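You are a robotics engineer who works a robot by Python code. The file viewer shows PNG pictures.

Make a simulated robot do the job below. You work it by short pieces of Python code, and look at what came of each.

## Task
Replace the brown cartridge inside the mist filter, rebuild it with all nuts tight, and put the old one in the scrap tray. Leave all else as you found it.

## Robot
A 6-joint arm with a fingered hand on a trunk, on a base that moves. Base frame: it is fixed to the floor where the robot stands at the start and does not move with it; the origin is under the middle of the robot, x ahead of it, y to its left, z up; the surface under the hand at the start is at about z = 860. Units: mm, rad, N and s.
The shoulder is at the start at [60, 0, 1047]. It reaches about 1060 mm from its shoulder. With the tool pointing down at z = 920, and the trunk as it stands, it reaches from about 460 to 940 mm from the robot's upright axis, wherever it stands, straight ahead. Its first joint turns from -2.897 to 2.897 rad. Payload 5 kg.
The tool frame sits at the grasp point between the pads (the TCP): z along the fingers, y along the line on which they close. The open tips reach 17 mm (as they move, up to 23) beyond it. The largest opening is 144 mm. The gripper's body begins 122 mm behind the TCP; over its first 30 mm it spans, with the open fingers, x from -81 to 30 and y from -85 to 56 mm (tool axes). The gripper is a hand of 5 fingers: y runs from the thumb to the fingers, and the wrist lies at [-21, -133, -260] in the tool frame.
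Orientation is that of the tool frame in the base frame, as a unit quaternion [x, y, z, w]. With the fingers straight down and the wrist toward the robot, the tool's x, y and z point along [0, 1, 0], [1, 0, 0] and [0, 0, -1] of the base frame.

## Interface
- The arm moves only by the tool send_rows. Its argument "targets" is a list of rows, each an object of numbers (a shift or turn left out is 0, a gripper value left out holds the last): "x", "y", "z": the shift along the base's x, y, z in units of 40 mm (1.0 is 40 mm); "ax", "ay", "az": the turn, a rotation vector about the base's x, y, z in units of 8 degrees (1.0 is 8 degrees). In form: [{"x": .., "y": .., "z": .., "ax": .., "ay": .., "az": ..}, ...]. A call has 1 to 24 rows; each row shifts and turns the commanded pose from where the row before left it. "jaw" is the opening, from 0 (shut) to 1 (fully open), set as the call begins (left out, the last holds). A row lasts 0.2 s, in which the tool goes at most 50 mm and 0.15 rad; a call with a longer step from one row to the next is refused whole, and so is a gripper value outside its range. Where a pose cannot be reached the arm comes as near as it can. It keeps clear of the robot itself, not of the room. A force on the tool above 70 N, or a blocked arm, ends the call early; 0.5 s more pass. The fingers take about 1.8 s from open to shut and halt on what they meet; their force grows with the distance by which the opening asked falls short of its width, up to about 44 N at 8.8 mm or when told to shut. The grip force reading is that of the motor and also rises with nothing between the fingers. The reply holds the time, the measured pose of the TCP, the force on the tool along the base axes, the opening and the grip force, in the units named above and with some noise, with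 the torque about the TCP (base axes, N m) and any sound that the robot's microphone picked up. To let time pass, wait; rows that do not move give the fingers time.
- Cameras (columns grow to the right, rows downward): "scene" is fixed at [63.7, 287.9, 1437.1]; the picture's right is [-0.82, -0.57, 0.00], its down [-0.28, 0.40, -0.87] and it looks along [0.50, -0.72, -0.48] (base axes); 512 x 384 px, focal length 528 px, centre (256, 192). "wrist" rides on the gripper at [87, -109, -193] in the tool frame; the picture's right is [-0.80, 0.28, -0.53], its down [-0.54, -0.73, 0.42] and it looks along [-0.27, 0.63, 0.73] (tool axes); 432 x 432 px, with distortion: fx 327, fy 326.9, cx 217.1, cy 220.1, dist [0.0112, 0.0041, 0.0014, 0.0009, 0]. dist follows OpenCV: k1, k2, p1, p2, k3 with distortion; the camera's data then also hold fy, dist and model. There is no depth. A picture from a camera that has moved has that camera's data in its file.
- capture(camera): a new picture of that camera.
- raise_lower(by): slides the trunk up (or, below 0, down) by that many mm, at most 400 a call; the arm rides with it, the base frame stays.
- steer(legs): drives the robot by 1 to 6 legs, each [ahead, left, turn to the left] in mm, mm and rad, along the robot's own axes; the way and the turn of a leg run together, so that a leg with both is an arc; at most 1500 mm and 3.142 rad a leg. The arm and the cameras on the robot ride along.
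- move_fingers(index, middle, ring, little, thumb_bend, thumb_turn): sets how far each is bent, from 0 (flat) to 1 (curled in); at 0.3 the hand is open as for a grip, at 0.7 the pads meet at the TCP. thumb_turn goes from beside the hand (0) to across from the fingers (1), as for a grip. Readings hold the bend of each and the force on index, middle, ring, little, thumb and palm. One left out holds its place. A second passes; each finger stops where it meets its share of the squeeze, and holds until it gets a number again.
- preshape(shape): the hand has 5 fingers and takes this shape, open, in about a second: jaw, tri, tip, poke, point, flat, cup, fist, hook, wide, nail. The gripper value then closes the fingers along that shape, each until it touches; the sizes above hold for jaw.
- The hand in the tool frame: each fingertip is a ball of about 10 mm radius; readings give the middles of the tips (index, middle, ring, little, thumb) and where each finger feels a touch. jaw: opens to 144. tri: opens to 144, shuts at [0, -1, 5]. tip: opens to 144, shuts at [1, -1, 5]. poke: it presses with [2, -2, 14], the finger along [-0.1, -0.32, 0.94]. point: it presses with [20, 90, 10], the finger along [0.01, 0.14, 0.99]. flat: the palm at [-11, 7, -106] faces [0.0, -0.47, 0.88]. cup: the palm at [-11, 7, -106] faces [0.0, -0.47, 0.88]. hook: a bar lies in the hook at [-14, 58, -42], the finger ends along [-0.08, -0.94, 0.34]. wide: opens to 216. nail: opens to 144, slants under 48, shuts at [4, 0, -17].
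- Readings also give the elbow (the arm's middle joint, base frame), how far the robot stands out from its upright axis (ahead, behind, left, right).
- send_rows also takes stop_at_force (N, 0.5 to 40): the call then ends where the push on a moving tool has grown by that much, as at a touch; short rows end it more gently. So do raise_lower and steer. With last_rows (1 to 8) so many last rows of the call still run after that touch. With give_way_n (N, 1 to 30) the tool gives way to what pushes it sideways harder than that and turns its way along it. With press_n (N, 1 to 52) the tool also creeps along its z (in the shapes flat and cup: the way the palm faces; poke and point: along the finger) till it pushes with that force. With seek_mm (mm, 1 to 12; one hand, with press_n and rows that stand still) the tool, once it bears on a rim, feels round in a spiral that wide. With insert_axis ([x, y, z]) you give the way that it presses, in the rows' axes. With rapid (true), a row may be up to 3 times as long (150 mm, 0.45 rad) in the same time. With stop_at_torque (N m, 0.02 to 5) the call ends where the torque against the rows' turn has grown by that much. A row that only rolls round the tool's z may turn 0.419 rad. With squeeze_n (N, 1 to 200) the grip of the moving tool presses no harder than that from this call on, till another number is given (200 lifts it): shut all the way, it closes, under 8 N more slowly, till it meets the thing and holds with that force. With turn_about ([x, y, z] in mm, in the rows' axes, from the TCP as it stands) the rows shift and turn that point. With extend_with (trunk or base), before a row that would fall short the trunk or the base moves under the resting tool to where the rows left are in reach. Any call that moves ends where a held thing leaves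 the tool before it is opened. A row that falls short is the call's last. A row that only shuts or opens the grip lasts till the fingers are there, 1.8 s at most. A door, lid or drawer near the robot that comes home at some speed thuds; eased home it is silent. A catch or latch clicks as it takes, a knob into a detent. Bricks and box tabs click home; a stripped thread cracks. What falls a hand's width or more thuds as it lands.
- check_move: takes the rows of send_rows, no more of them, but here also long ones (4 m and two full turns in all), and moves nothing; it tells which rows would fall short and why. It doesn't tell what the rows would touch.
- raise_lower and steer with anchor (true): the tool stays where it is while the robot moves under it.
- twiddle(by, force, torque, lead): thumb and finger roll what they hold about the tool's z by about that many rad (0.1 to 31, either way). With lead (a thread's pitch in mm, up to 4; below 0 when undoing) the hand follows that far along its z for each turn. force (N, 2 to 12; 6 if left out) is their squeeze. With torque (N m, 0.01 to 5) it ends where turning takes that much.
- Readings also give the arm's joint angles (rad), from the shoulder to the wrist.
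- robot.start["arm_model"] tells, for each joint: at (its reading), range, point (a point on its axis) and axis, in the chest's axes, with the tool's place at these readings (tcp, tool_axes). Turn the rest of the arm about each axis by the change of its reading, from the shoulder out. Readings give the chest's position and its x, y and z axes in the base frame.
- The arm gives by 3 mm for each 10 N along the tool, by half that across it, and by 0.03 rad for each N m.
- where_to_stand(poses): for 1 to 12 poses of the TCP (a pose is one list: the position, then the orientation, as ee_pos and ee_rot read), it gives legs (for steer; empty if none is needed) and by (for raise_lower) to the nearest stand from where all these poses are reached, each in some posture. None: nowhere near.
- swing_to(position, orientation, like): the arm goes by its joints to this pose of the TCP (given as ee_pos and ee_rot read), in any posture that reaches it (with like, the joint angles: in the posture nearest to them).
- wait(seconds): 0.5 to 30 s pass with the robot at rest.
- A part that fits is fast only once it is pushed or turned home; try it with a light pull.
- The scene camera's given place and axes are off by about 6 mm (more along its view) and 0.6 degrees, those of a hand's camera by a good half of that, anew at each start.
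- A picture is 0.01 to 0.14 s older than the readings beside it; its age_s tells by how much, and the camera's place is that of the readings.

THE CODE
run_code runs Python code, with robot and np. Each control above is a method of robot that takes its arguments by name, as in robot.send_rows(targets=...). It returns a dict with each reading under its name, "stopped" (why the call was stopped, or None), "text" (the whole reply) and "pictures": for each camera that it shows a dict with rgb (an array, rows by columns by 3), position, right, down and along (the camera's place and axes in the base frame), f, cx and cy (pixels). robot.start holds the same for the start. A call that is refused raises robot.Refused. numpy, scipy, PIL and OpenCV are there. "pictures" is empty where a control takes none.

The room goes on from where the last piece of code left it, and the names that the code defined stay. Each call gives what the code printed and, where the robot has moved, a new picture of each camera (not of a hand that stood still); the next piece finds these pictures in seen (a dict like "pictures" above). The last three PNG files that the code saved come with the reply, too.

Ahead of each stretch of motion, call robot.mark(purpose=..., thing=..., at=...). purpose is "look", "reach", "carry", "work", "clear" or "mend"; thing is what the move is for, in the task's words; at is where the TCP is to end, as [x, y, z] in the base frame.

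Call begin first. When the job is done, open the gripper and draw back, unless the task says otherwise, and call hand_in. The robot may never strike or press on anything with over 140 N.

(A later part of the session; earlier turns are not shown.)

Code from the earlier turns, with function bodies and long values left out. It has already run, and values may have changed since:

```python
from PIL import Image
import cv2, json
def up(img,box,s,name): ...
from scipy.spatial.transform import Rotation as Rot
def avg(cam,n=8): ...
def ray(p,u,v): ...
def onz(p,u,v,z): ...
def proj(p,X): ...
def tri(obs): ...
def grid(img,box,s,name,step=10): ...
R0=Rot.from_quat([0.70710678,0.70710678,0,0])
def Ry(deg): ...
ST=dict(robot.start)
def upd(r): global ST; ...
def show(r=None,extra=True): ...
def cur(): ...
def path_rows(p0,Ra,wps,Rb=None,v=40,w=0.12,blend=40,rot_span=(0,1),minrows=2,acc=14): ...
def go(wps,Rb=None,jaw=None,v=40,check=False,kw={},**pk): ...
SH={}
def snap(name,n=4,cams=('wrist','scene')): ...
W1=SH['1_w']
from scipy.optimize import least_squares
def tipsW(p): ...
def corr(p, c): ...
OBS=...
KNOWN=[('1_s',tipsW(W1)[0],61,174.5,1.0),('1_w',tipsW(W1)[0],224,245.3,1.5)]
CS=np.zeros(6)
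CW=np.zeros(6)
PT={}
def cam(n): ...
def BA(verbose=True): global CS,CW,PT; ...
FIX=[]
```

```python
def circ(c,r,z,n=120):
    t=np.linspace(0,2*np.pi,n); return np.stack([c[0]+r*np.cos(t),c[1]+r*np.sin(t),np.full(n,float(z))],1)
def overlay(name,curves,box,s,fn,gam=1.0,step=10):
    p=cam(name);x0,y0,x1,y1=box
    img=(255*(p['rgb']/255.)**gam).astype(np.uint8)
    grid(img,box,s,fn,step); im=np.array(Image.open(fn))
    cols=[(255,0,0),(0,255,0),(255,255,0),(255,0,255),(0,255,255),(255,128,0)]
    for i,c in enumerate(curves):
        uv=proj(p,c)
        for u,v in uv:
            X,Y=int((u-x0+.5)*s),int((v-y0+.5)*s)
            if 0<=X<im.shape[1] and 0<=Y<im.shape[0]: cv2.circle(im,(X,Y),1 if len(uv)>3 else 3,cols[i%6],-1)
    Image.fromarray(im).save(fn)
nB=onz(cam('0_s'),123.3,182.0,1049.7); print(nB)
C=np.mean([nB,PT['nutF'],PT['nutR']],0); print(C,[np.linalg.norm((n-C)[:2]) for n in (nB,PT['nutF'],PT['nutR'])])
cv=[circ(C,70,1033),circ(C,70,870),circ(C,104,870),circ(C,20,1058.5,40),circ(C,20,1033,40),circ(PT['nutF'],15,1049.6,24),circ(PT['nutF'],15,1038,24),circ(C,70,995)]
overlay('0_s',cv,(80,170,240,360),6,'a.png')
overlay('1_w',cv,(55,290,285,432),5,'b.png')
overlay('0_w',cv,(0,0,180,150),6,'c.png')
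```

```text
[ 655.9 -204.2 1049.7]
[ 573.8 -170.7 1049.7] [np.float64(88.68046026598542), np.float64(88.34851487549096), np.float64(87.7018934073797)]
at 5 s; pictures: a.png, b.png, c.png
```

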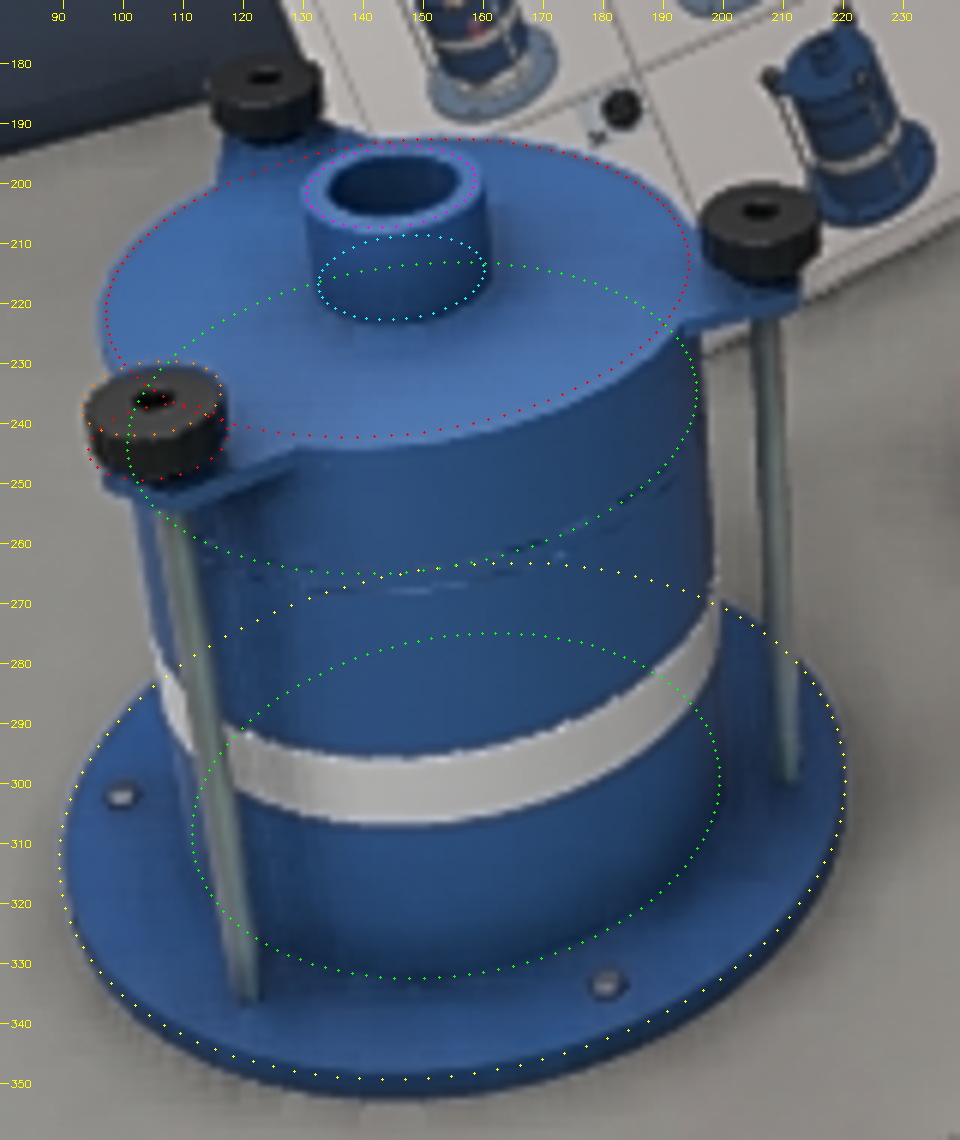

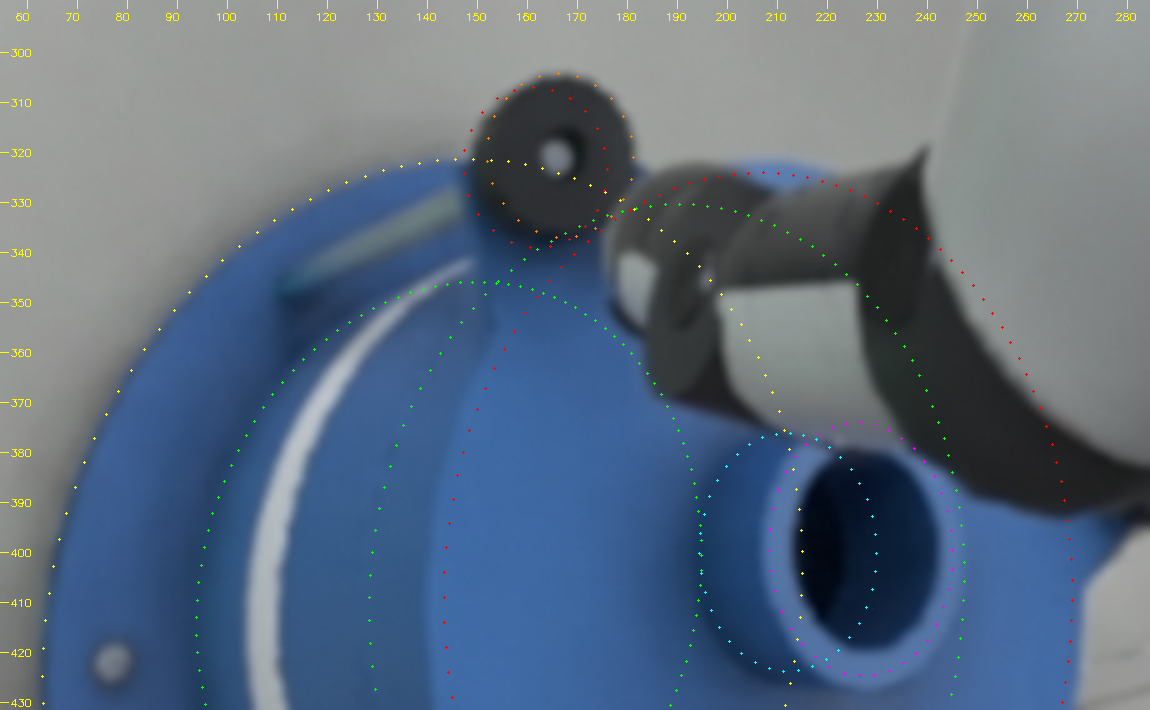

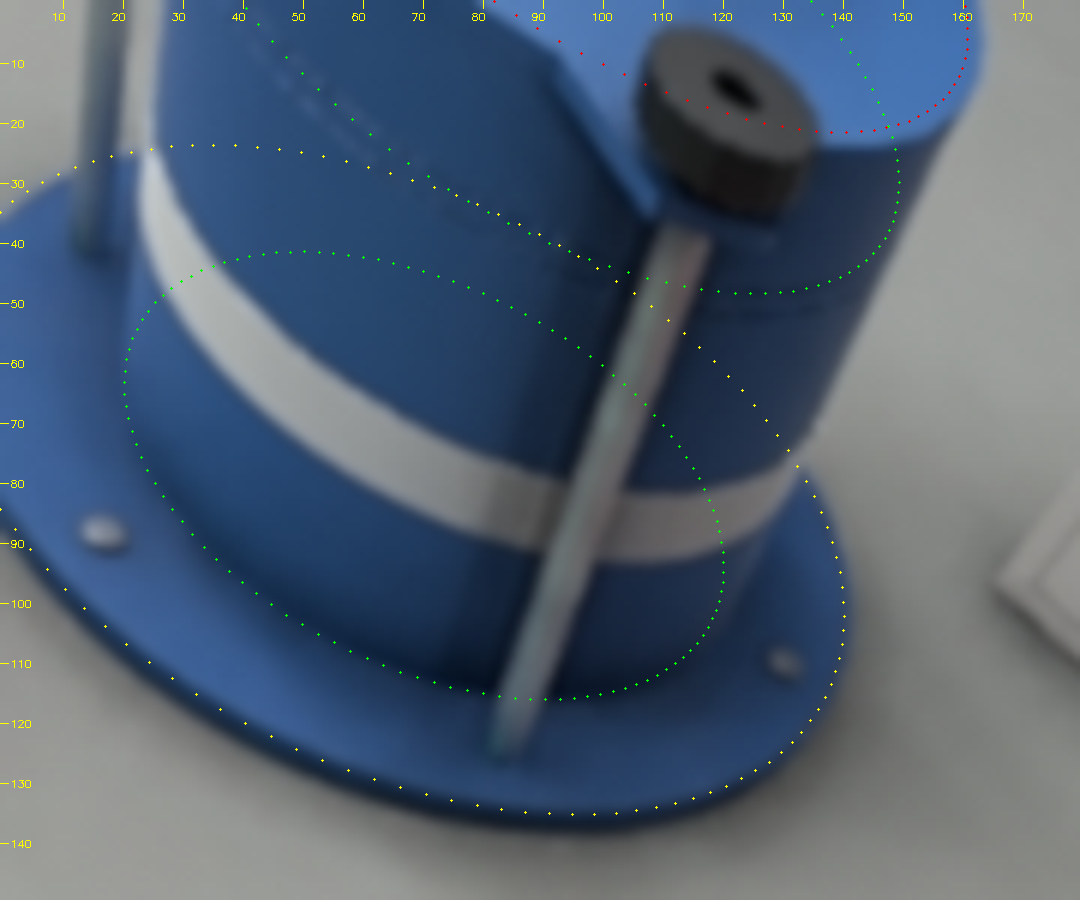

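```python
def tcp_for(P,yaw,off=(0.8,-0.4,0)):
    R=Ry(yaw) if np.isscalar(yaw) else yaw
    return np.array(P,float)-R.apply(off)
go(tcp_for([561,-83.3,1076],35),35,jaw=0.34)
snap('2')
overlay('2_w',[circ(PT['nutF'],14.5,1049.6,24),[PT['nutF']],[PT['spig']],tipsW(SH['2_w'])[[0,4]]],(60,220,290,432),5,'a.png',gam=0.7)
overlay('2_s',[circ(PT['nutF'],14.5,1049.6,24),[PT['nutF']],tipsW(SH['2_w'])[[0,4]]],(40,160,200,280),6,'b.png',gam=0.7)
```

```text
t 6.3 pos [562.1, -84.7, 1072.0] ypr [35.4  0.2 -0.2] F [-0.2, 0.1, -0.6] T [-0.01, 0.0, 0.0] w 47.6 ff 0.0 stop None
   fingers [0.0, 0.0, 0.1, 0.1, 0.1, 0.1] tips [[-0.4, 34.4, 6.4], [-12.1, -6.6, -67.4], [-35.1, -9.3, -79.4], [-52.2, -11.8, -87.6], [0.2, -35.9, 3.7]] q [0.415, -0.007, 0.0, 1.834, 0.298, 1.227, -1.623]
at 6 s; pictures: scene, wrist, a.png, b.png
```

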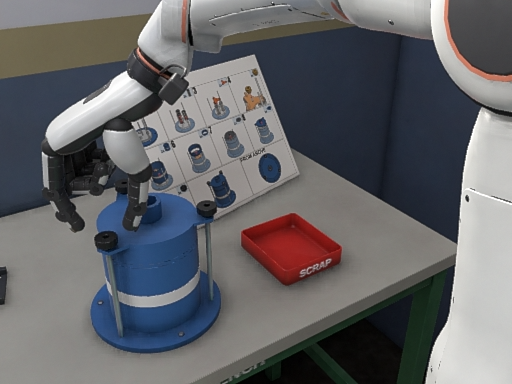

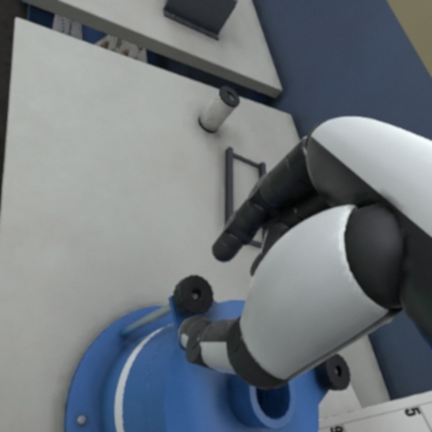

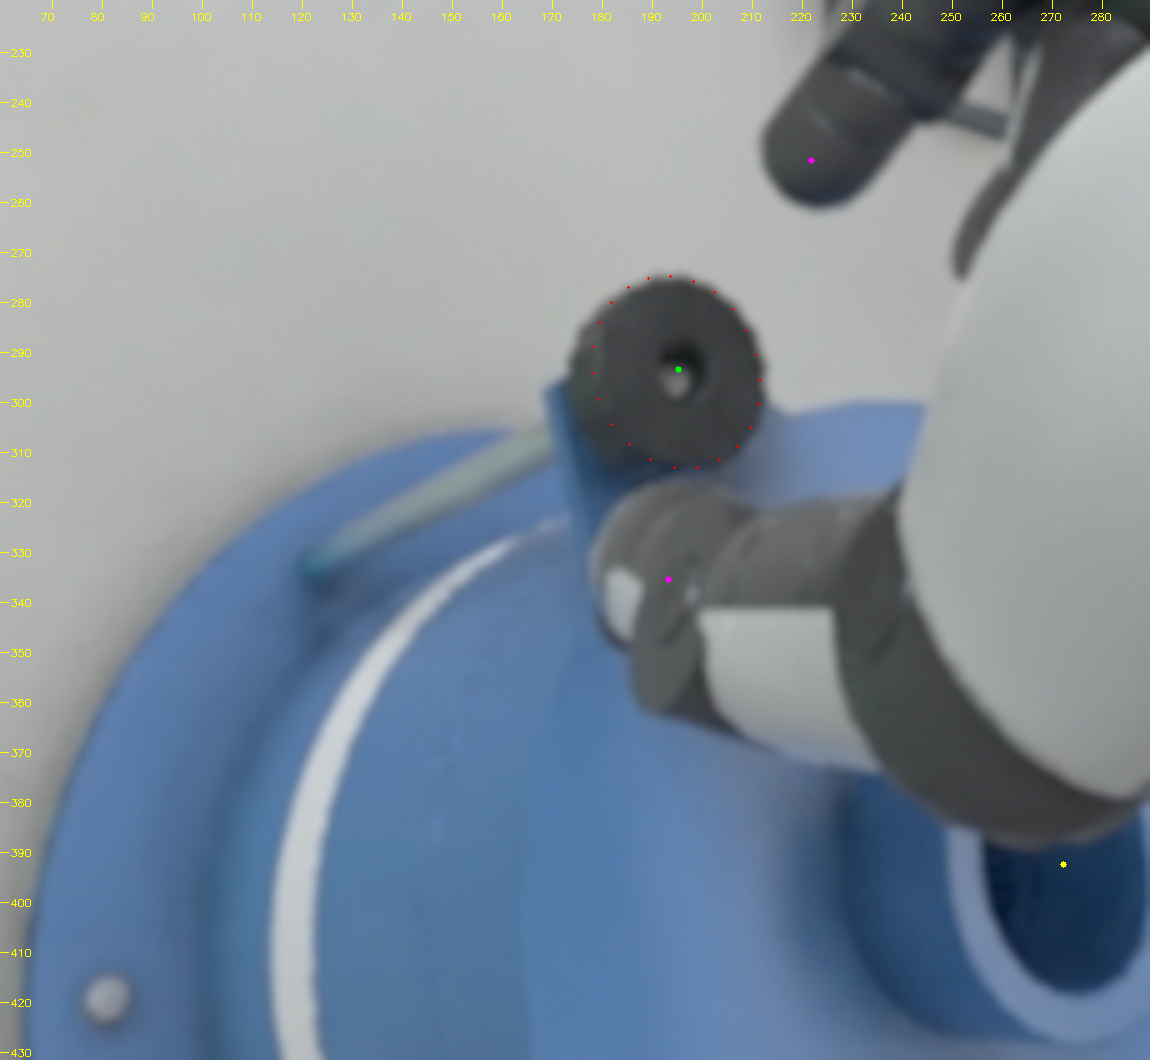

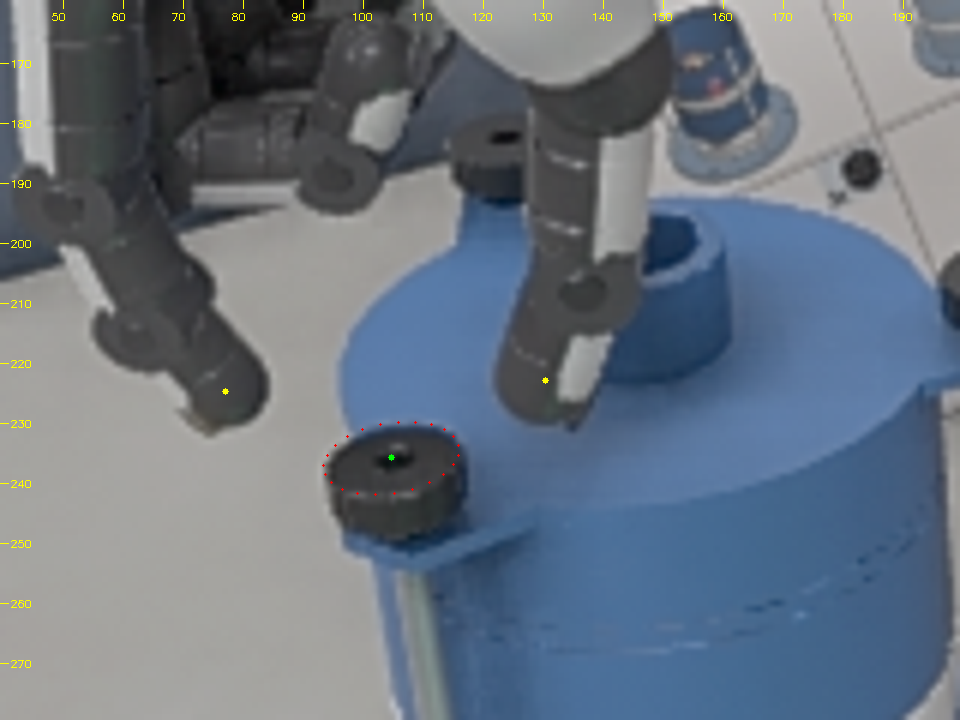

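```python
r=upd(robot.wait(seconds=0.5)); show(r)
p=robot.capture(camera='wrist')['pictures']['wrist']
print(p['position'],SH['2_w']['position'])
for n in ('0_w','1_w','2_w'):
    q=SH[n]; print(n,Rot.from_quat(q['ee_rot']).inv().apply(q['position']-q['ee_pos']))
OBS+=[('nutF','2_w',195.8,293.0),('bolt','2_w',81.0,418.8),('rodF','2_w',122.5,332.5),('nutB','0_s',123.3,182.0),('nutB','2_w',339.0,370.5,2.0)]
KNOWN+=[('2_s',tipsW(SH['2_w'])[0],77,223.5,0.8),('2_w',tipsW(SH['2_w'])[0],223.3,249.8,1.2),('2_s',tipsW(SH['2_w'])[4],129.7,222.5,0.8)]
grid((255*(SH['2_w']['rgb']/255.)**.6).astype(np.uint8),(300,340,370,410),10,'a.png')
```

```text
t 6.8 pos [562.0, -84.7, 1072.3] ypr [35.4  0.1 -0.2] F [-0.7, 0.7, 0.1] T [0.03, 0.01, 0.01] w 47.6 ff 0.0 stop None
   fingers [0.0, 0.0, 0.0, 0.1, 0.0, 0.0] tips [[-0.4, 34.4, 6.4], [-12.1, -6.6, -67.4], [-35.1, -9.3, -79.4], [-52.2, -11.8, -87.6], [0.2, -35.9, 3.7]] q [0.414, -0.007, 0.0, 1.834, 0.298, 1.225, -1.623]
[ 422.9  -77.  1264.7] [ 423.2  -77.2 1264.6]
0_w [  84.2 -110.6 -192.2]
1_w [  87.  -110.6 -191.3]
2_w [  86.5 -109.8 -192.1]
at 7 s; pictures: scene, wrist, a.png
```

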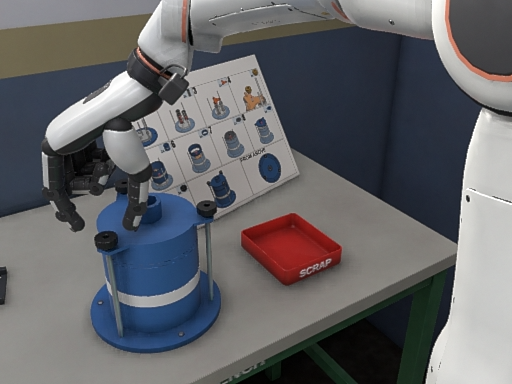

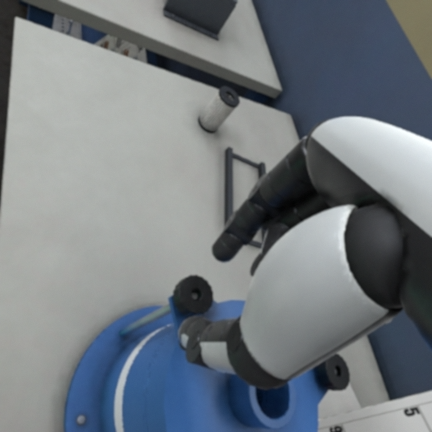

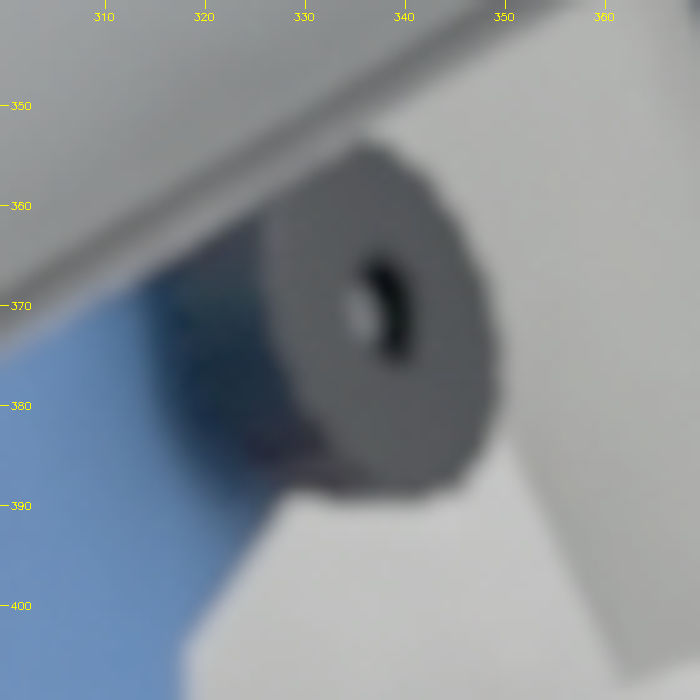

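```python
OBS[-1]=('nutB','2_w',337.3,370.5)
BA()
go(tcp_for([PT['nutF'][0],PT['nutF'][1],1050.5],35,(0.3,-0.5,0)),35,v=12,kw=dict(stop_at_force=8))
snap('3')
overlay('3_w',[circ(PT['nutF'],14.5,1049.6,24),[PT['nutF']],tipsW(SH['3_w'])[[0,4]]],(140,220,270,370),6,'a.png',gam=0.7)
overlay('3_s',[circ(PT['nutF'],14.5,1049.6,24),[PT['nutF']],tipsW(SH['3_w'])[[0,4]]],(50,190,170,280),8,'b.png',gam=0.7)
```

```text
CS [1.02, -0.7, 2.63, 0.27, 0.26, -0.1] CW [-0.52, 2.06, 1.91, -0.11, -0.01, -0.13] rms 0.38 max 1.0
bolt [ 490.7 -137.1  872.1] [1.6 1.1 2.4]
nutB [ 654.1 -203.7 1049.3] [4.1 2.8 3.2]
nutF [ 560.8  -83.5 1048.6] [1.4 0.8 1.5]
nutR [ 504.  -224.8 1048.8] [1.6 1.3 1.6]
rodF [562.9 -84.9 869.1] [1.9 1.1 2.5]
rodR [ 505.7 -226.8  868.6] [2.1 1.5 2.6]
spig [ 573.6 -171.5 1057.5] [2.  1.5 2. ]
t 8.2 pos [562.5, -83.9, 1052.6] ypr [35.  -0.1  0.1] F [-0.3, -0.1, -0.1] T [-0.02, 0.0, -0.02] w 47.7 ff 0.0 stop None
   fingers [0.0, 0.0, 0.0, 0.0, 0.0, 0.0] tips [[-0.4, 34.4, 6.4], [-12.1, -6.6, -67.4], [-35.1, -9.3, -79.4], [-52.2, -11.8, -87.6], [0.2, -35.9, 3.7]] q [0.415, 0.0, 0.0, 1.881, 0.34, 1.173, -1.642]
at 8 s; pictures: scene, wrist, a.png, b.png
```

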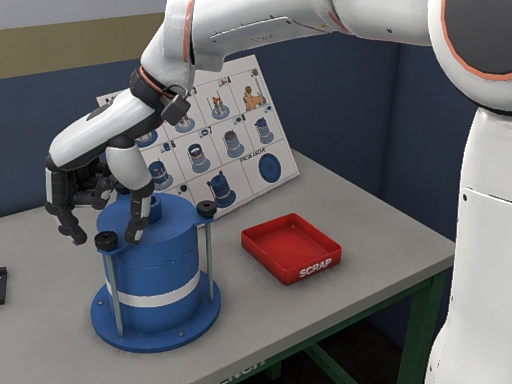

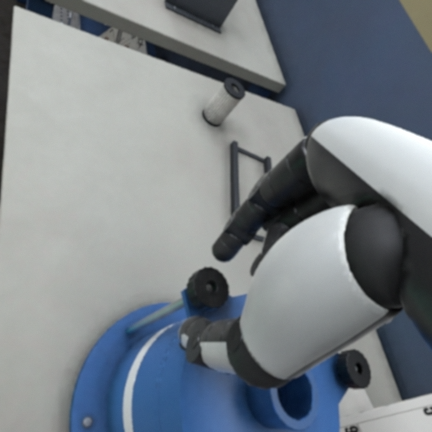

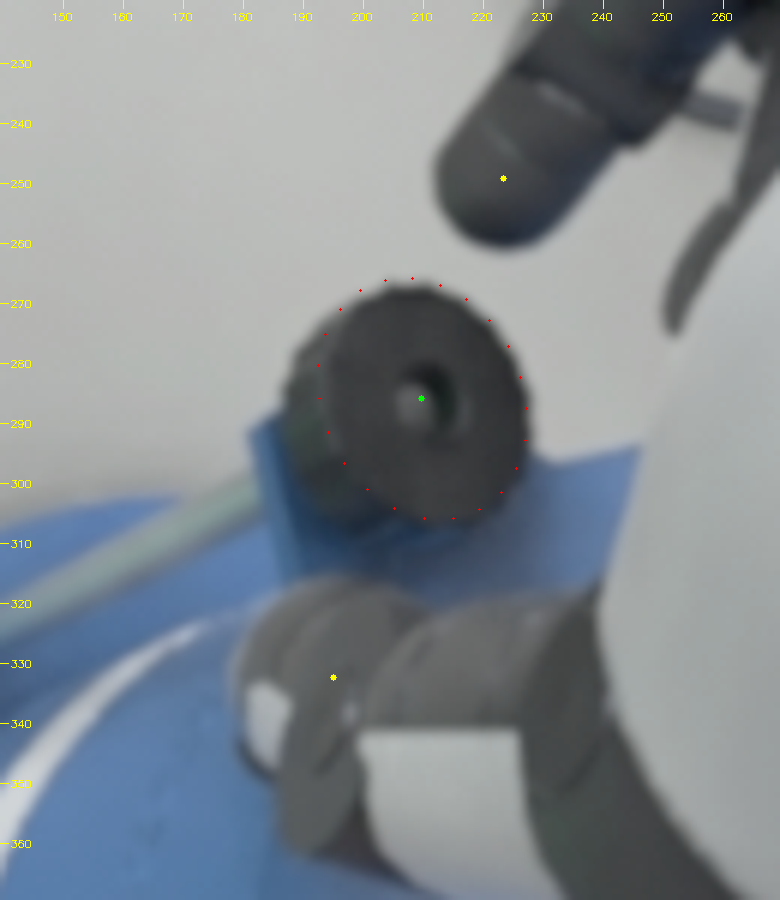

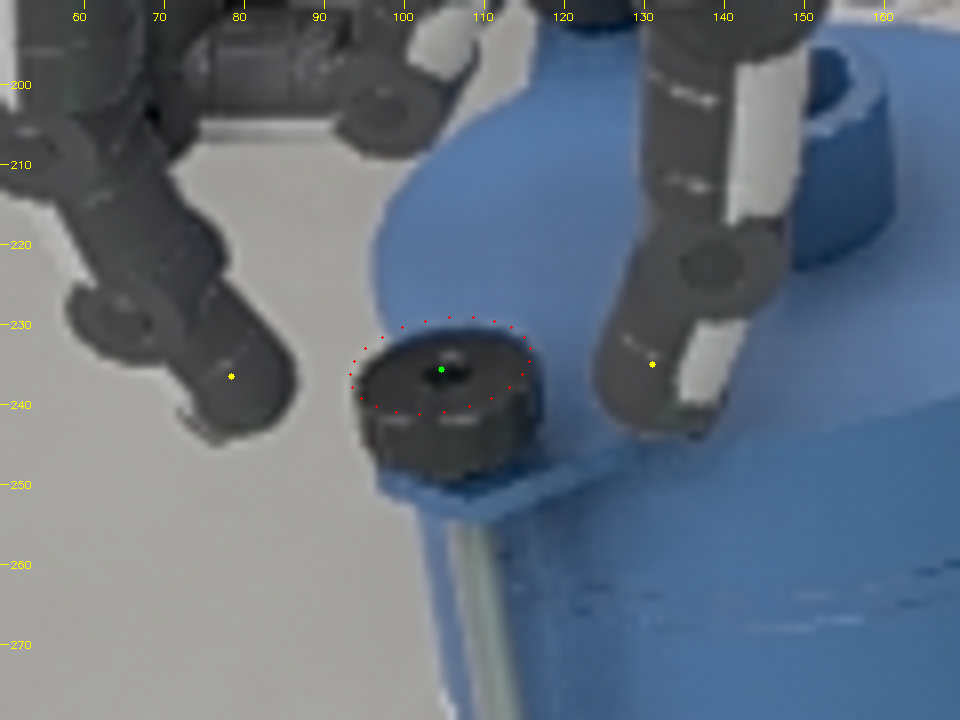

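```python
def nudge(d,rv=(0,0,0),n=2,quiet=False,**kw):
    d=np.array(d,float)/40/n; a=np.array(rv,float)/8/n
    r=upd(robot.send_rows(targets=[dict(x=float(d[0]),y=float(d[1]),z=float(d[2]),ax=float(a[0]),ay=float(a[1]),az=float(a[2]))]*n,**kw))
    if not quiet: show(r)
    return r
r=nudge([-1.8,0.3,-3.5]); print(r['text'])
robot.mark(purpose='work',thing='front nut of the mist filter',at=[560.7,-83.7,1055])
r=upd(robot.twiddle(by=-6.3,lead=-1.5,force=8)); print(r['text'])
snap('4')
overlay('4_w',[circ(PT['nutF'],14.5,1048.6,24),[PT['nutF']],tipsW(SH['4_w'])[[0,4]]],(140,220,270,370),6,'a.png',gam=0.7)
overlay('4_s',[circ(PT['nutF'],14.5,1048.6,24),[PT['nutF']],tipsW(SH['4_w'])[[0,4]]],(50,190,170,280),8,'b.png',gam=0.7)
```

```text
t 8.9 pos [561.2, -83.9, 1049.7] ypr [35.1 -0.2  0. ] F [0.0, 0.0, -0.6] T [0.0, -0.02, -0.01] w 47.7 ff 0.1 stop None
   fingers [0.0, 0.1, 0.0, 0.0, 0.1, 0.0] tips [[-0.4, 34.4, 6.4], [-12.1, -6.6, -67.4], [-35.1, -9.3, -79.4], [-52.2, -11.8, -87.6], [0.2, -35.9, 3.7]] q [0.415, -0.002, 0.0, 1.89, 0.346, 1.164, -1.644]
clock: 8.9
ee_pos: [561.2, -83.9, 1049.7]
ee_rot: [0.461, 0.887, 0.001, 0.001]
wrist_force: [0.0, 0.0, -0.6]
torque: [0.0, -0.02, -0.01]
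width: 47.7
finger_force: 0.1
shape: tip
bend: [0.56, 0.93, 0.95, 0.96, 0.56, 1.0]
finger forces: [0.0, 0.1, 0.0, 0.0, 0.1, 0.0]
fingertips: [[-0.4, 34.4, 6.4], [-12.1, -6.6, -67.4], [-35.1, -9.3, -79.4], [-52.2, -11.8, -87.6], [0.2, -35.9, 3.7]]
joint angles: [0.415, -0.002, 0.0, 1.89, 0.346, 1.164, -1.644]
elbow: [96.5, -17.3, 1402.6]
joints allow a turn about the tool's z of: [3.665, -1.222]
trunk travel left (down, up): [-456.0, 134.0]
robot x, y, heading: [-2.3, -0.9, 0.001]
stands out: [638.0, 319.0, 319.0, 319.0]
chest position: [-0.3, 0.2, 1047.1]
chest axes: [[1.0, 0.0, -0.0007], [0.0, 1.0, -0.0001], [0.0007, 0.0001, 1.0]]
clock: 50.5
ee_pos: [563.8, -84.2, 1052.4]
ee_rot: [0.452, 0.892, -0.002, 0.007]
wrist_force: [-0.9, -0.6, 0.4]
mean force: [-0.41, 0.13, 0.34]
torque: [0.03, -0.02, 0.01]
width: 32.7
finger_force: 0.1
shape: tip
bend: [0.59, 0.93, 0.95, 0.96, 0.6, 1.0]
finger forces: [0.0, 0.0, 0.0, 0.0, 0.1, 0.1]
fingertips: [[-0.1, 27.5, 5.6], [-12.1, -6.6, -67.4], [-36.5, -10.2, -78.9], [-52.2, -11.8, -87.6], [0.0, -27.7, 4.0]]
joint angles: [0.414, 0.003, 0.0, 1.88, 0.344, 1.171, -1.665]
elbow: [96.3, -17.8, 1400.0]
trunk travel left (down, up): [-456.0, 134.0]
robot x, y, heading: [-2.3, -0.9, 0.001]
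stands out: [641.0, 319.0, 319.0, 319.0]
chest position: [-0.3, 0.2, 1047.1]
chest axes: [[1.0, 0.0, -0.0007], [0.0, 1.0, -0.0001], [0.0007, 0.0001, 1.0]]
fingers rolled: -6.301
strokes: 3
at 51 s; pictures: scene, wrist, a.png, b.png
```

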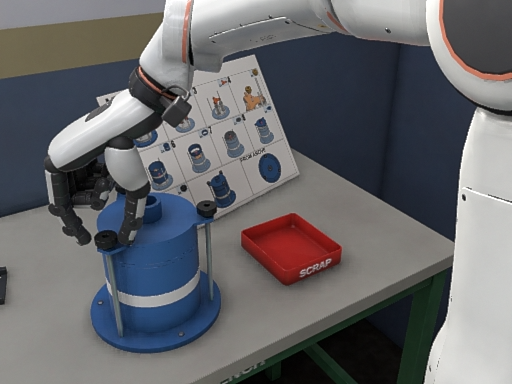

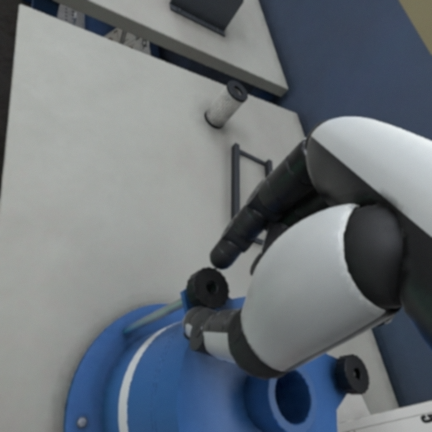

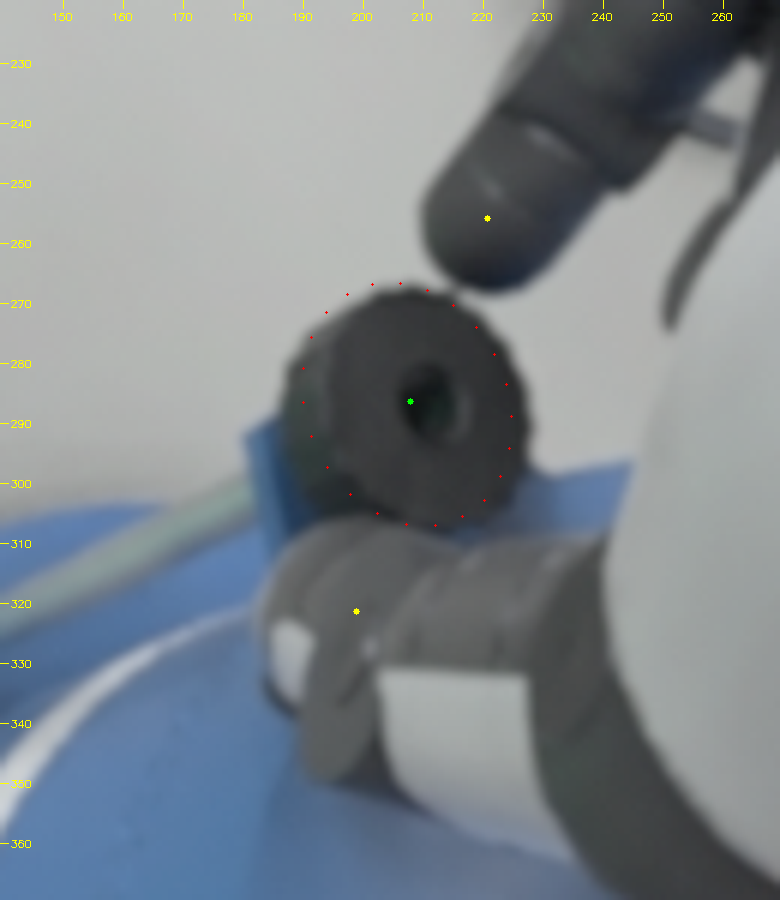

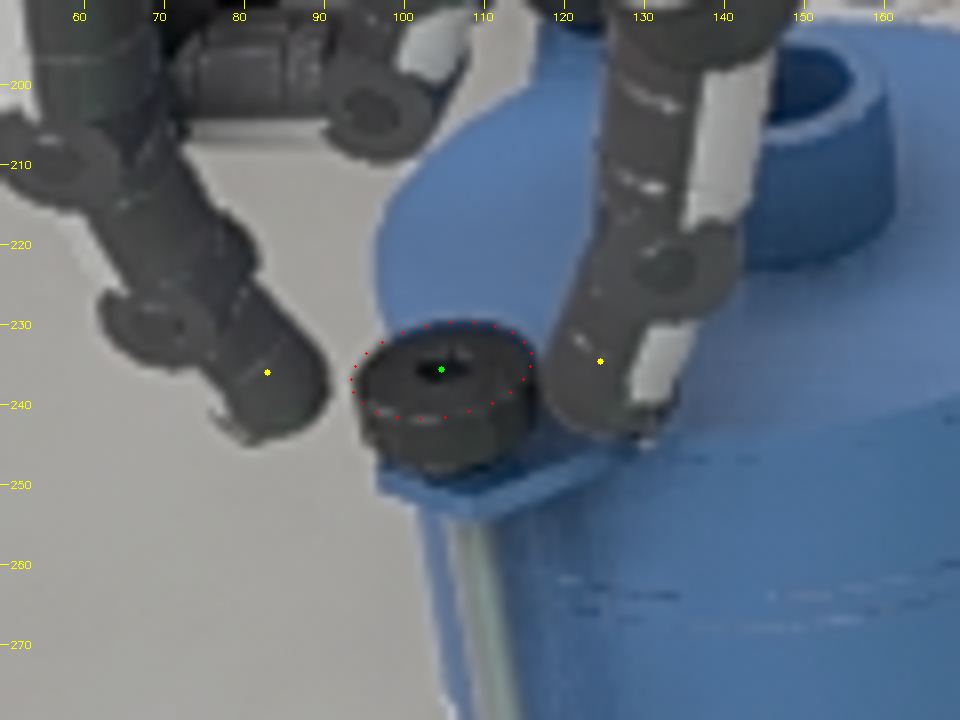

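```python
snap('4',8)
def gray(n): return SH[n]['rgb'].astype(float)
for n in ('0_s','3_s','4_s'):
    g=gray(n)[224:256,102:108,2].mean(1); print(n,np.round(g).astype(int).tolist())
print(proj(cam('4_s'),[PT['nutF'],PT['nutF']+[0,0,1]]).round(2).tolist())
```

```text
0_s [166, 166, 166, 166, 166, 164, 152, 96, 71, 67, 69, 37, 10, 18, 58, 71, 70, 71, 74, 41, 29, 30, 30, 30, 32, 42, 48, 82, 108, 109, 112, 121]
3_s [126, 126, 129, 129, 130, 130, 123, 63, 31, 27, 40, 28, 12, 13, 28, 32, 31, 32, 48, 32, 30, 30, 30, 30, 32, 42, 50, 86, 110, 111, 113, 119]
4_s [126, 127, 128, 128, 129, 126, 70, 34, 27, 30, 32, 12, 8, 19, 32, 32, 31, 33, 43, 31, 30, 30, 30, 32, 40, 40, 60, 94, 110, 113, 117, 116]
[[104.73, 235.74], [104.63, 235.11]]
at 51 s; pictures: none, as the robot has not moved
```

```python
r=upd(robot.twiddle(by=-31,lead=-1.25,force=8)); print(r['text'])
snap('5',8)
g=gray('5_s')[214:256,102:108,2].mean(1); print(np.round(g).astype(int).tolist())
overlay('5_w',[circ(PT['nutF'],14.5,1048.6,24),[PT['nutF']],tipsW(SH['5_w'])[[0,4]]],(140,220,270,370),6,'a.png',gam=0.7)
overlay('5_s',[circ(PT['nutF'],14.5,1048.6,24),[PT['nutF']],tipsW(SH['5_w'])[[0,4]]],(50,190,170,280),8,'b.png',gam=0.7)
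```

```text
clock: 125.9
ee_pos: [562.2, -84.0, 1062.0]
ee_rot: [0.034, 0.999, 0.0, 0.015]
wrist_force: [0.3, -0.5, 0.2]
torque: [0.02, -0.01, 0.0]
width: 25.1
finger_force: 8.0
shape: tip
bend: [0.63, 1.0, 1.0, 1.0, 0.64, 1.0]
finger forces: [7.9, 0.0, 0.0, 0.0, 7.8, 0.1]
fingertips: [[0.4, 23.0, 5.3], [-12.4, -3.0, -82.8], [-35.3, -5.5, -92.9], [-53.3, -7.2, -100.4], [-0.3, -21.9, 3.4]]
touch: [[1.2, 15.0, 4.5], -, -, -, [-0.3, -12.1, 4.0]]
joint angles: [0.408, 0.298, 0.0, 1.489, -0.003, 1.913, -2.608]
elbow: [188.9, -56.9, 1374.9]
trunk travel left (down, up): [-456.0, 134.0]
robot x, y, heading: [-2.3, -0.9, 0.001]
stands out: [649.0, 319.0, 319.0, 319.0]
chest position: [0.5, -0.3, 1046.9]
chest axes: [[1.0, 0.0, -0.001], [0.0, 1.0, 0.0001], [0.001, -0.0001, 1.0]]
fingers rolled: -13.439
strokes: 5
stopped: it has come off its thread and is still held
[129, 127, 125, 123, 122, 120, 119, 118, 117, 116, 112, 72, 50, 45, 46, 31, 10, 6, 18, 38, 35, 35, 40, 46, 26, 24, 26, 24, 26, 30, 38, 92, 90, 84, 85, 72, 83, 105, 116, 117, 119, 118]
at 126 s; pictures: scene, wrist, a.png, b.png
```

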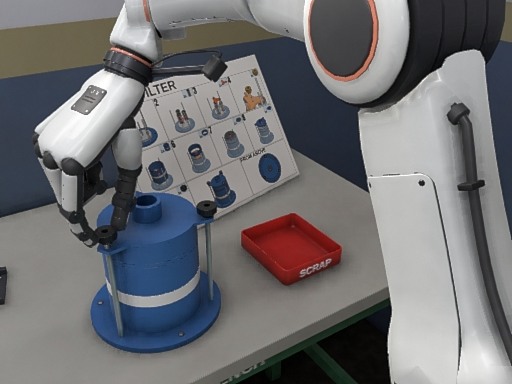

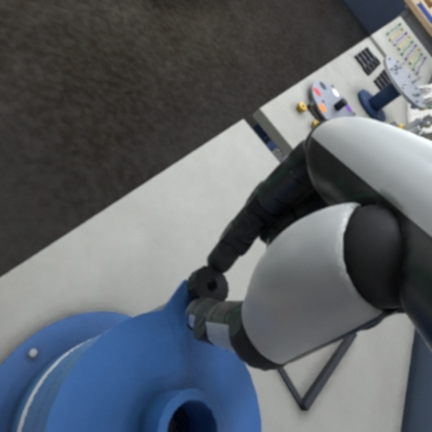

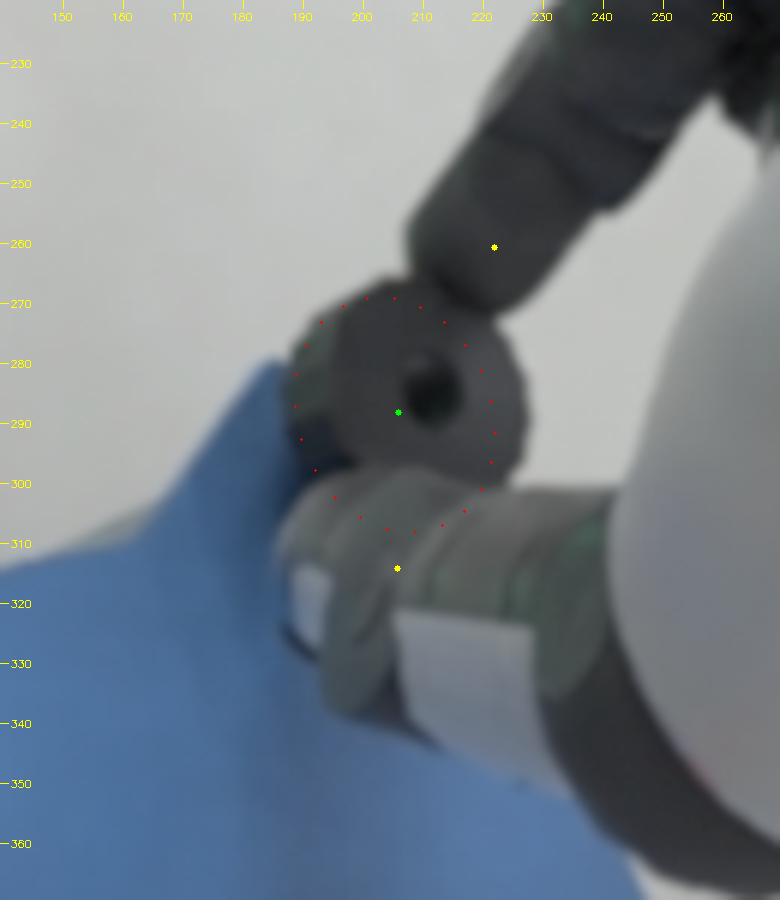

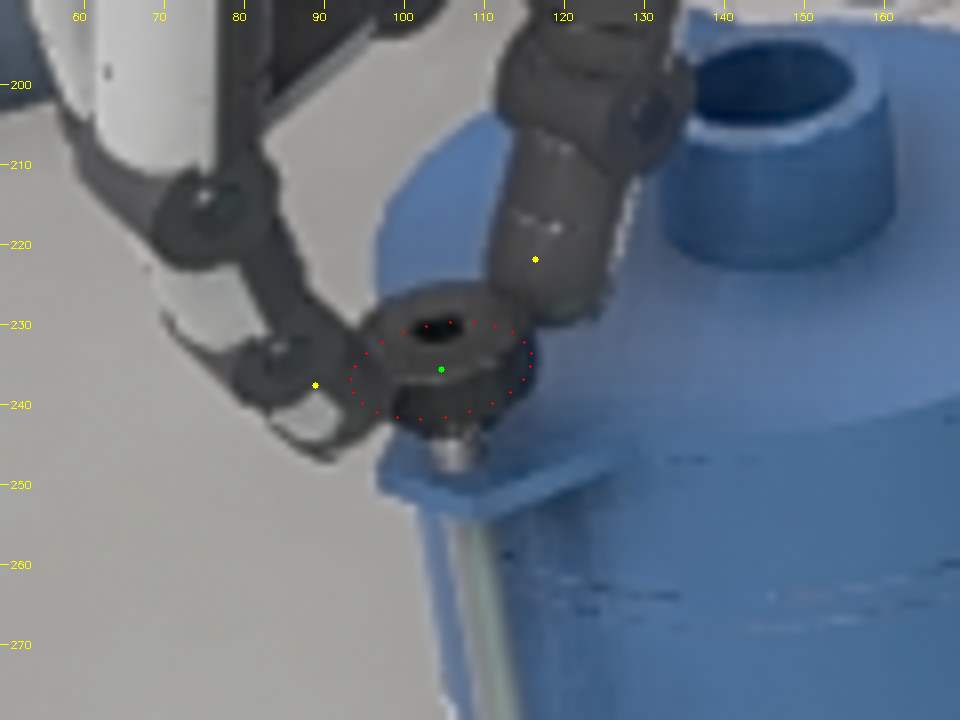

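```python
def TB(u,w): return np.array([207.6,-605.6])+u*np.array([0.379,0.925])+w*np.array([0.925,-0.379])
def Rz(d): return Rot.from_euler('z',d,degrees=True)
def yawnow(): return (cur()[1]*R0.inv()).as_euler('zyx',degrees=True)[0]
def turned(y): return Rz(y-yawnow())*cur()[1]
def intool(X,p=None):
    if p is None: P,R=cur()
    else: P,R=p['ee_pos'],Rot.from_quat(p['ee_rot'])
    return R.inv().apply(np.array(X)-P)
X,e=tri([(cam('5_s'),104.0,230.6),(cam('5_w'),211.3,284.7)]); print(X,e,intool(X))
p,R=cur(); tgt=TB(740,65); print(tgt)
robot.mark(purpose='carry',thing='front nut of the mist filter',at=[tgt[0],tgt[1],880])
go(p+[0,0,16],v=8,kw=dict(stop_at_force=5))
if not ST['stopped']:
    go([p+[0,0,38],[tgt[0],tgt[1],1075],[tgt[0],tgt[1],900]],turned(45),blend=70,rot_span=(0.05,0.8))
    snap('6')
    overlay('6_w',[tipsW(SH['6_w'])[[0,4]]],(140,220,270,370),6,'a.png',gam=0.7)
```

```text
[ 560.2  -83.4 1056.9] [0.1, 0.1] [2.2 0.5 5. ]
[548.2  54.3]
t 126.9 pos [561.4, -86.2, 1077.5] ypr [86.1 -1.8 -0.2] F [-0.1, -0.7, 0.6] T [0.0, 0.0, -0.01] w 22.3 ff 44.6 stop None
   fingers [39.3, 0.0, 0.1, 0.0, 39.3, 0.0] tips [[-1.0, 24.8, 4.9], [-12.6, -3.9, -83.1], [-36.1, -5.8, -91.4], [-53.3, -7.2, -100.4], [1.1, -18.7, 3.0]] q [0.41, 0.293, 0.0, 1.457, -0.026, 1.957, -2.609]
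t 129.5 pos [550.3, 55.4, 899.8] ypr [45.2 -1.1 -1.5] F [0.2, 0.6, 0.5] T [-0.02, 0.03, 0.04] w 22.3 ff 44.0 stop None
   fingers [39.1, 0.0, 0.0, 0.0, 39.0, 0.0] tips [[-0.2, 22.7, 4.8], [-12.6, -3.9, -83.1], [-35.9, -5.8, -93.2], [-53.3, -7.2, -100.4], [1.1, -18.7, 3.0]] q [0.117, 0.082, 0.0, 2.187, 0.717, 0.721, -1.794]
at 130 s; pictures: scene, wrist, a.png
```

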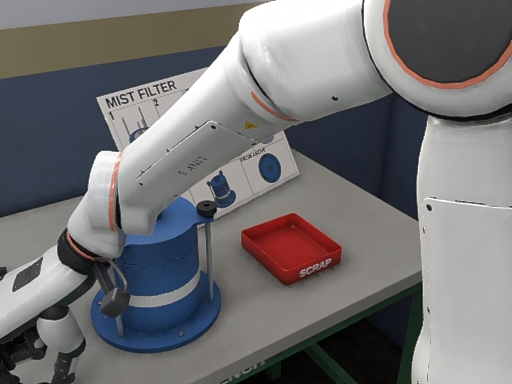

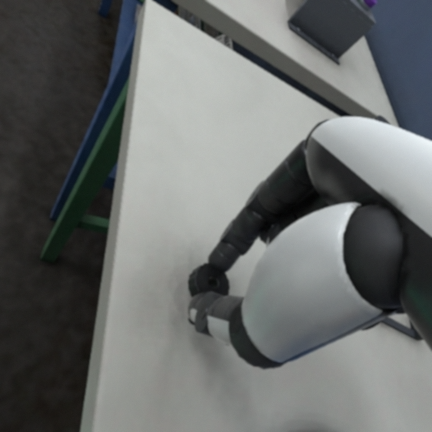

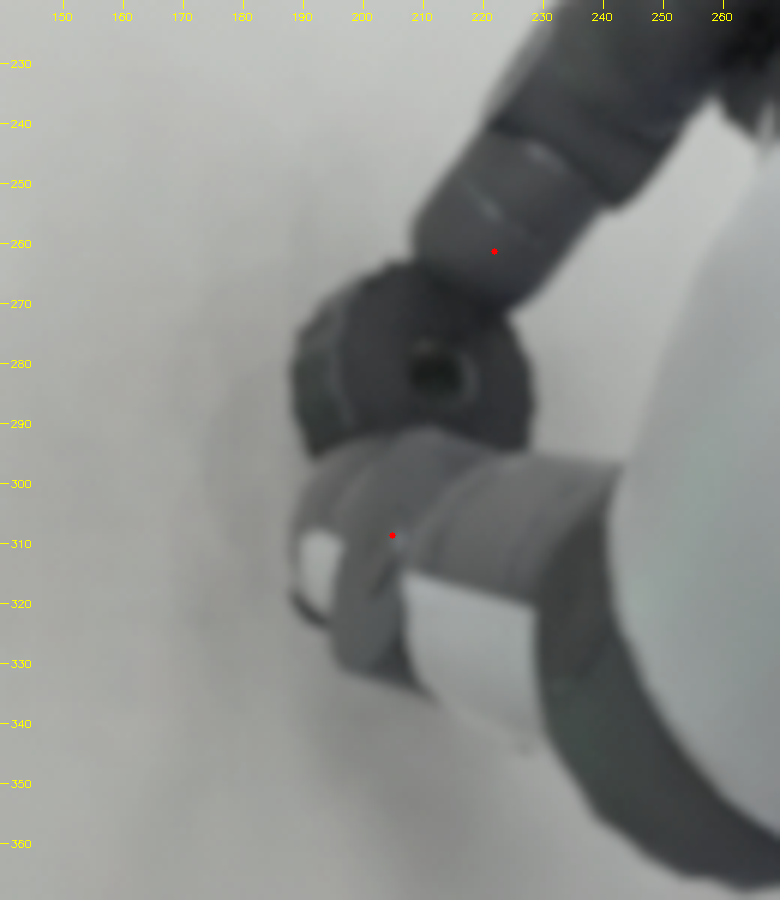

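```python
def down(dz,f=3,step=3,**kw):
    n=max(1,int(np.ceil(abs(dz)/step))); 
    return nudge([0,0,-dz],n=min(n,24),stop_at_force=f,**kw)
r=down(24,3,2.5,squeeze_n=12)
print(r['text'])
```

```text
t 132.1 pos [549.1, 56.7, 881.7] ypr [45.3 -1.4 -1.4] F [0.4, 0.5, 0.1] T [-0.01, 0.01, 0.0] w 23.1 ff 11.9 stop stopped in row 10: the force on the tool changed by as much as was asked; the commanded pose now lies on the row's line, as far along as the tool got
   fingers [11.3, 0.1, 0.0, 0.0, 11.4, 0.1] tips [[-0.1, 23.5, 5.2], [-11.9, -3.1, -83.8], [-36.1, -6.1, -94.6], [-52.8, -8.2, -101.4], [0.3, -21.8, 4.5]] q [0.119, 0.115, 0.0, 2.203, 0.784, 0.686, -1.857]
clock: 132.1
ee_pos: [549.1, 56.7, 881.7]
ee_rot: [0.38, 0.925, -0.007, 0.016]
wrist_force: [0.4, 0.5, 0.1]
torque: [-0.01, 0.01, 0.0]
width: 23.1
finger_force: 11.9
shape: tip
bend: [0.62, 1.0, 1.0, 1.0, 0.64, 1.0]
finger forces: [11.3, 0.1, 0.0, 0.0, 11.4, 0.1]
fingertips: [[-0.1, 23.5, 5.2], [-11.9, -3.1, -83.8], [-36.1, -6.1, -94.6], [-52.8, -8.2, -101.4], [0.3, -21.8, 4.5]]
touch: [[0.2, 16.1, 5.3], -, -, -, [-0.2, -12.4, 4.2]]
joint angles: [0.119, 0.115, 0.0, 2.203, 0.784, 0.686, -1.857]
elbow: [136.3, -9.2, 1393.6]
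joints allow a turn about the tool's z of: [0.349, -1.396]
trunk travel left (down, up): [-456.0, 134.0]
robot x, y, heading: [-2.3, -0.9, 0.001]
stands out: [633.0, 319.0, 319.0, 319.0]
chest position: [0.2, 0.2, 1046.9]
chest axes: [[1.0, 0.0, -0.0007], [0.0, 1.0, -0.0004], [0.0007, 0.0004, 1.0]]
stopped in row 10: the force on the tool changed by as much as was asked; the commanded pose now lies on the row's line, as far along as the tool got
at 132 s; pictures: scene, wrist
```

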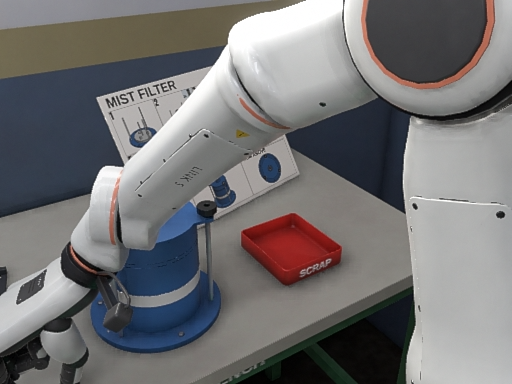

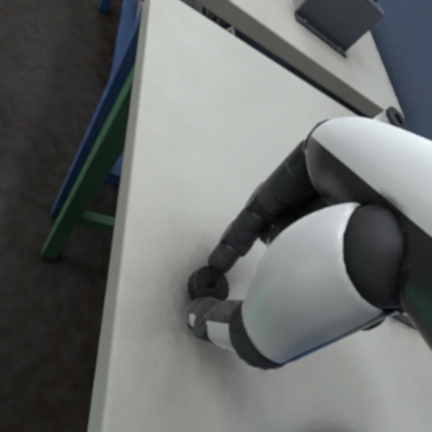

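```python
snap('7',3,('wrist',))
p,R=cur(); PLACED={'nut1':(p.copy(),R)}
robot.mark(purpose='clear',thing='front nut of the mist filter',at=[p[0],p[1],p[2]+40])
nudge([0,0,0],n=1,jaw=0.34)
snap('8',3,('wrist',))
t=tcp_for([PT['nutR'][0],PT['nutR'][1],1075],10,(0.3,-0.5,0))
robot.mark(purpose='reach',thing='right nut of the mist filter',at=[t[0],t[1],1048])
go([p+[0,0,225],[t[0],t[1],1115],t],10,blend=70,rot_span=(0.1,0.9))
snap('9')
overlay('9_w',[circ(PT['nutR'],14.5,1048.6,24),[PT['nutR']],[PT['nutB']],tipsW(SH['9_w'])[[0,4]]],(100,120,300,370),4,'a.png',gam=0.7)
overlay('8_w',[tipsW(SH['8_w'])[[0,4]]],(140,220,270,370),6,'b.png',gam=0.7)
```

```text
t 133.8 pos [549.1, 56.8, 881.5] ypr [45.3 -1.4 -1.4] F [1.1, 0.3, -0.2] T [0.02, 0.02, -0.03] w 48.9 ff 0.0 stop None
   fingers [0.0, 0.0, 0.0, 0.0, 0.0, 0.0] tips [[-0.2, 34.8, 6.3], [-12.0, -6.8, -67.3], [-36.3, -8.3, -80.2], [-52.4, -10.6, -91.3], [-0.4, -36.3, 4.2]] q [0.119, 0.117, 0.0, 2.203, 0.784, 0.686, -1.855]
t 137.4 pos [503.9, -226.0, 1073.5] ypr [ 9.8 -0.1  0.2] F [0.2, 0.6, 0.6] T [0.0, 0.0, 0.0] w 48.9 ff 0.1 stop None
   fingers [0.0, 0.1, 0.0, 0.1, 0.1, 0.1] tips [[-0.2, 34.8, 6.3], [-12.3, -4.9, -67.1], [-34.8, -11.2, -79.1], [-51.3, -12.0, -88.0], [-0.4, -36.3, 4.2]] q [0.71, -0.084, 0.0, 1.918, 0.305, 1.122, -1.454]
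at 137 s; pictures: scene, wrist, a.png, b.png
```

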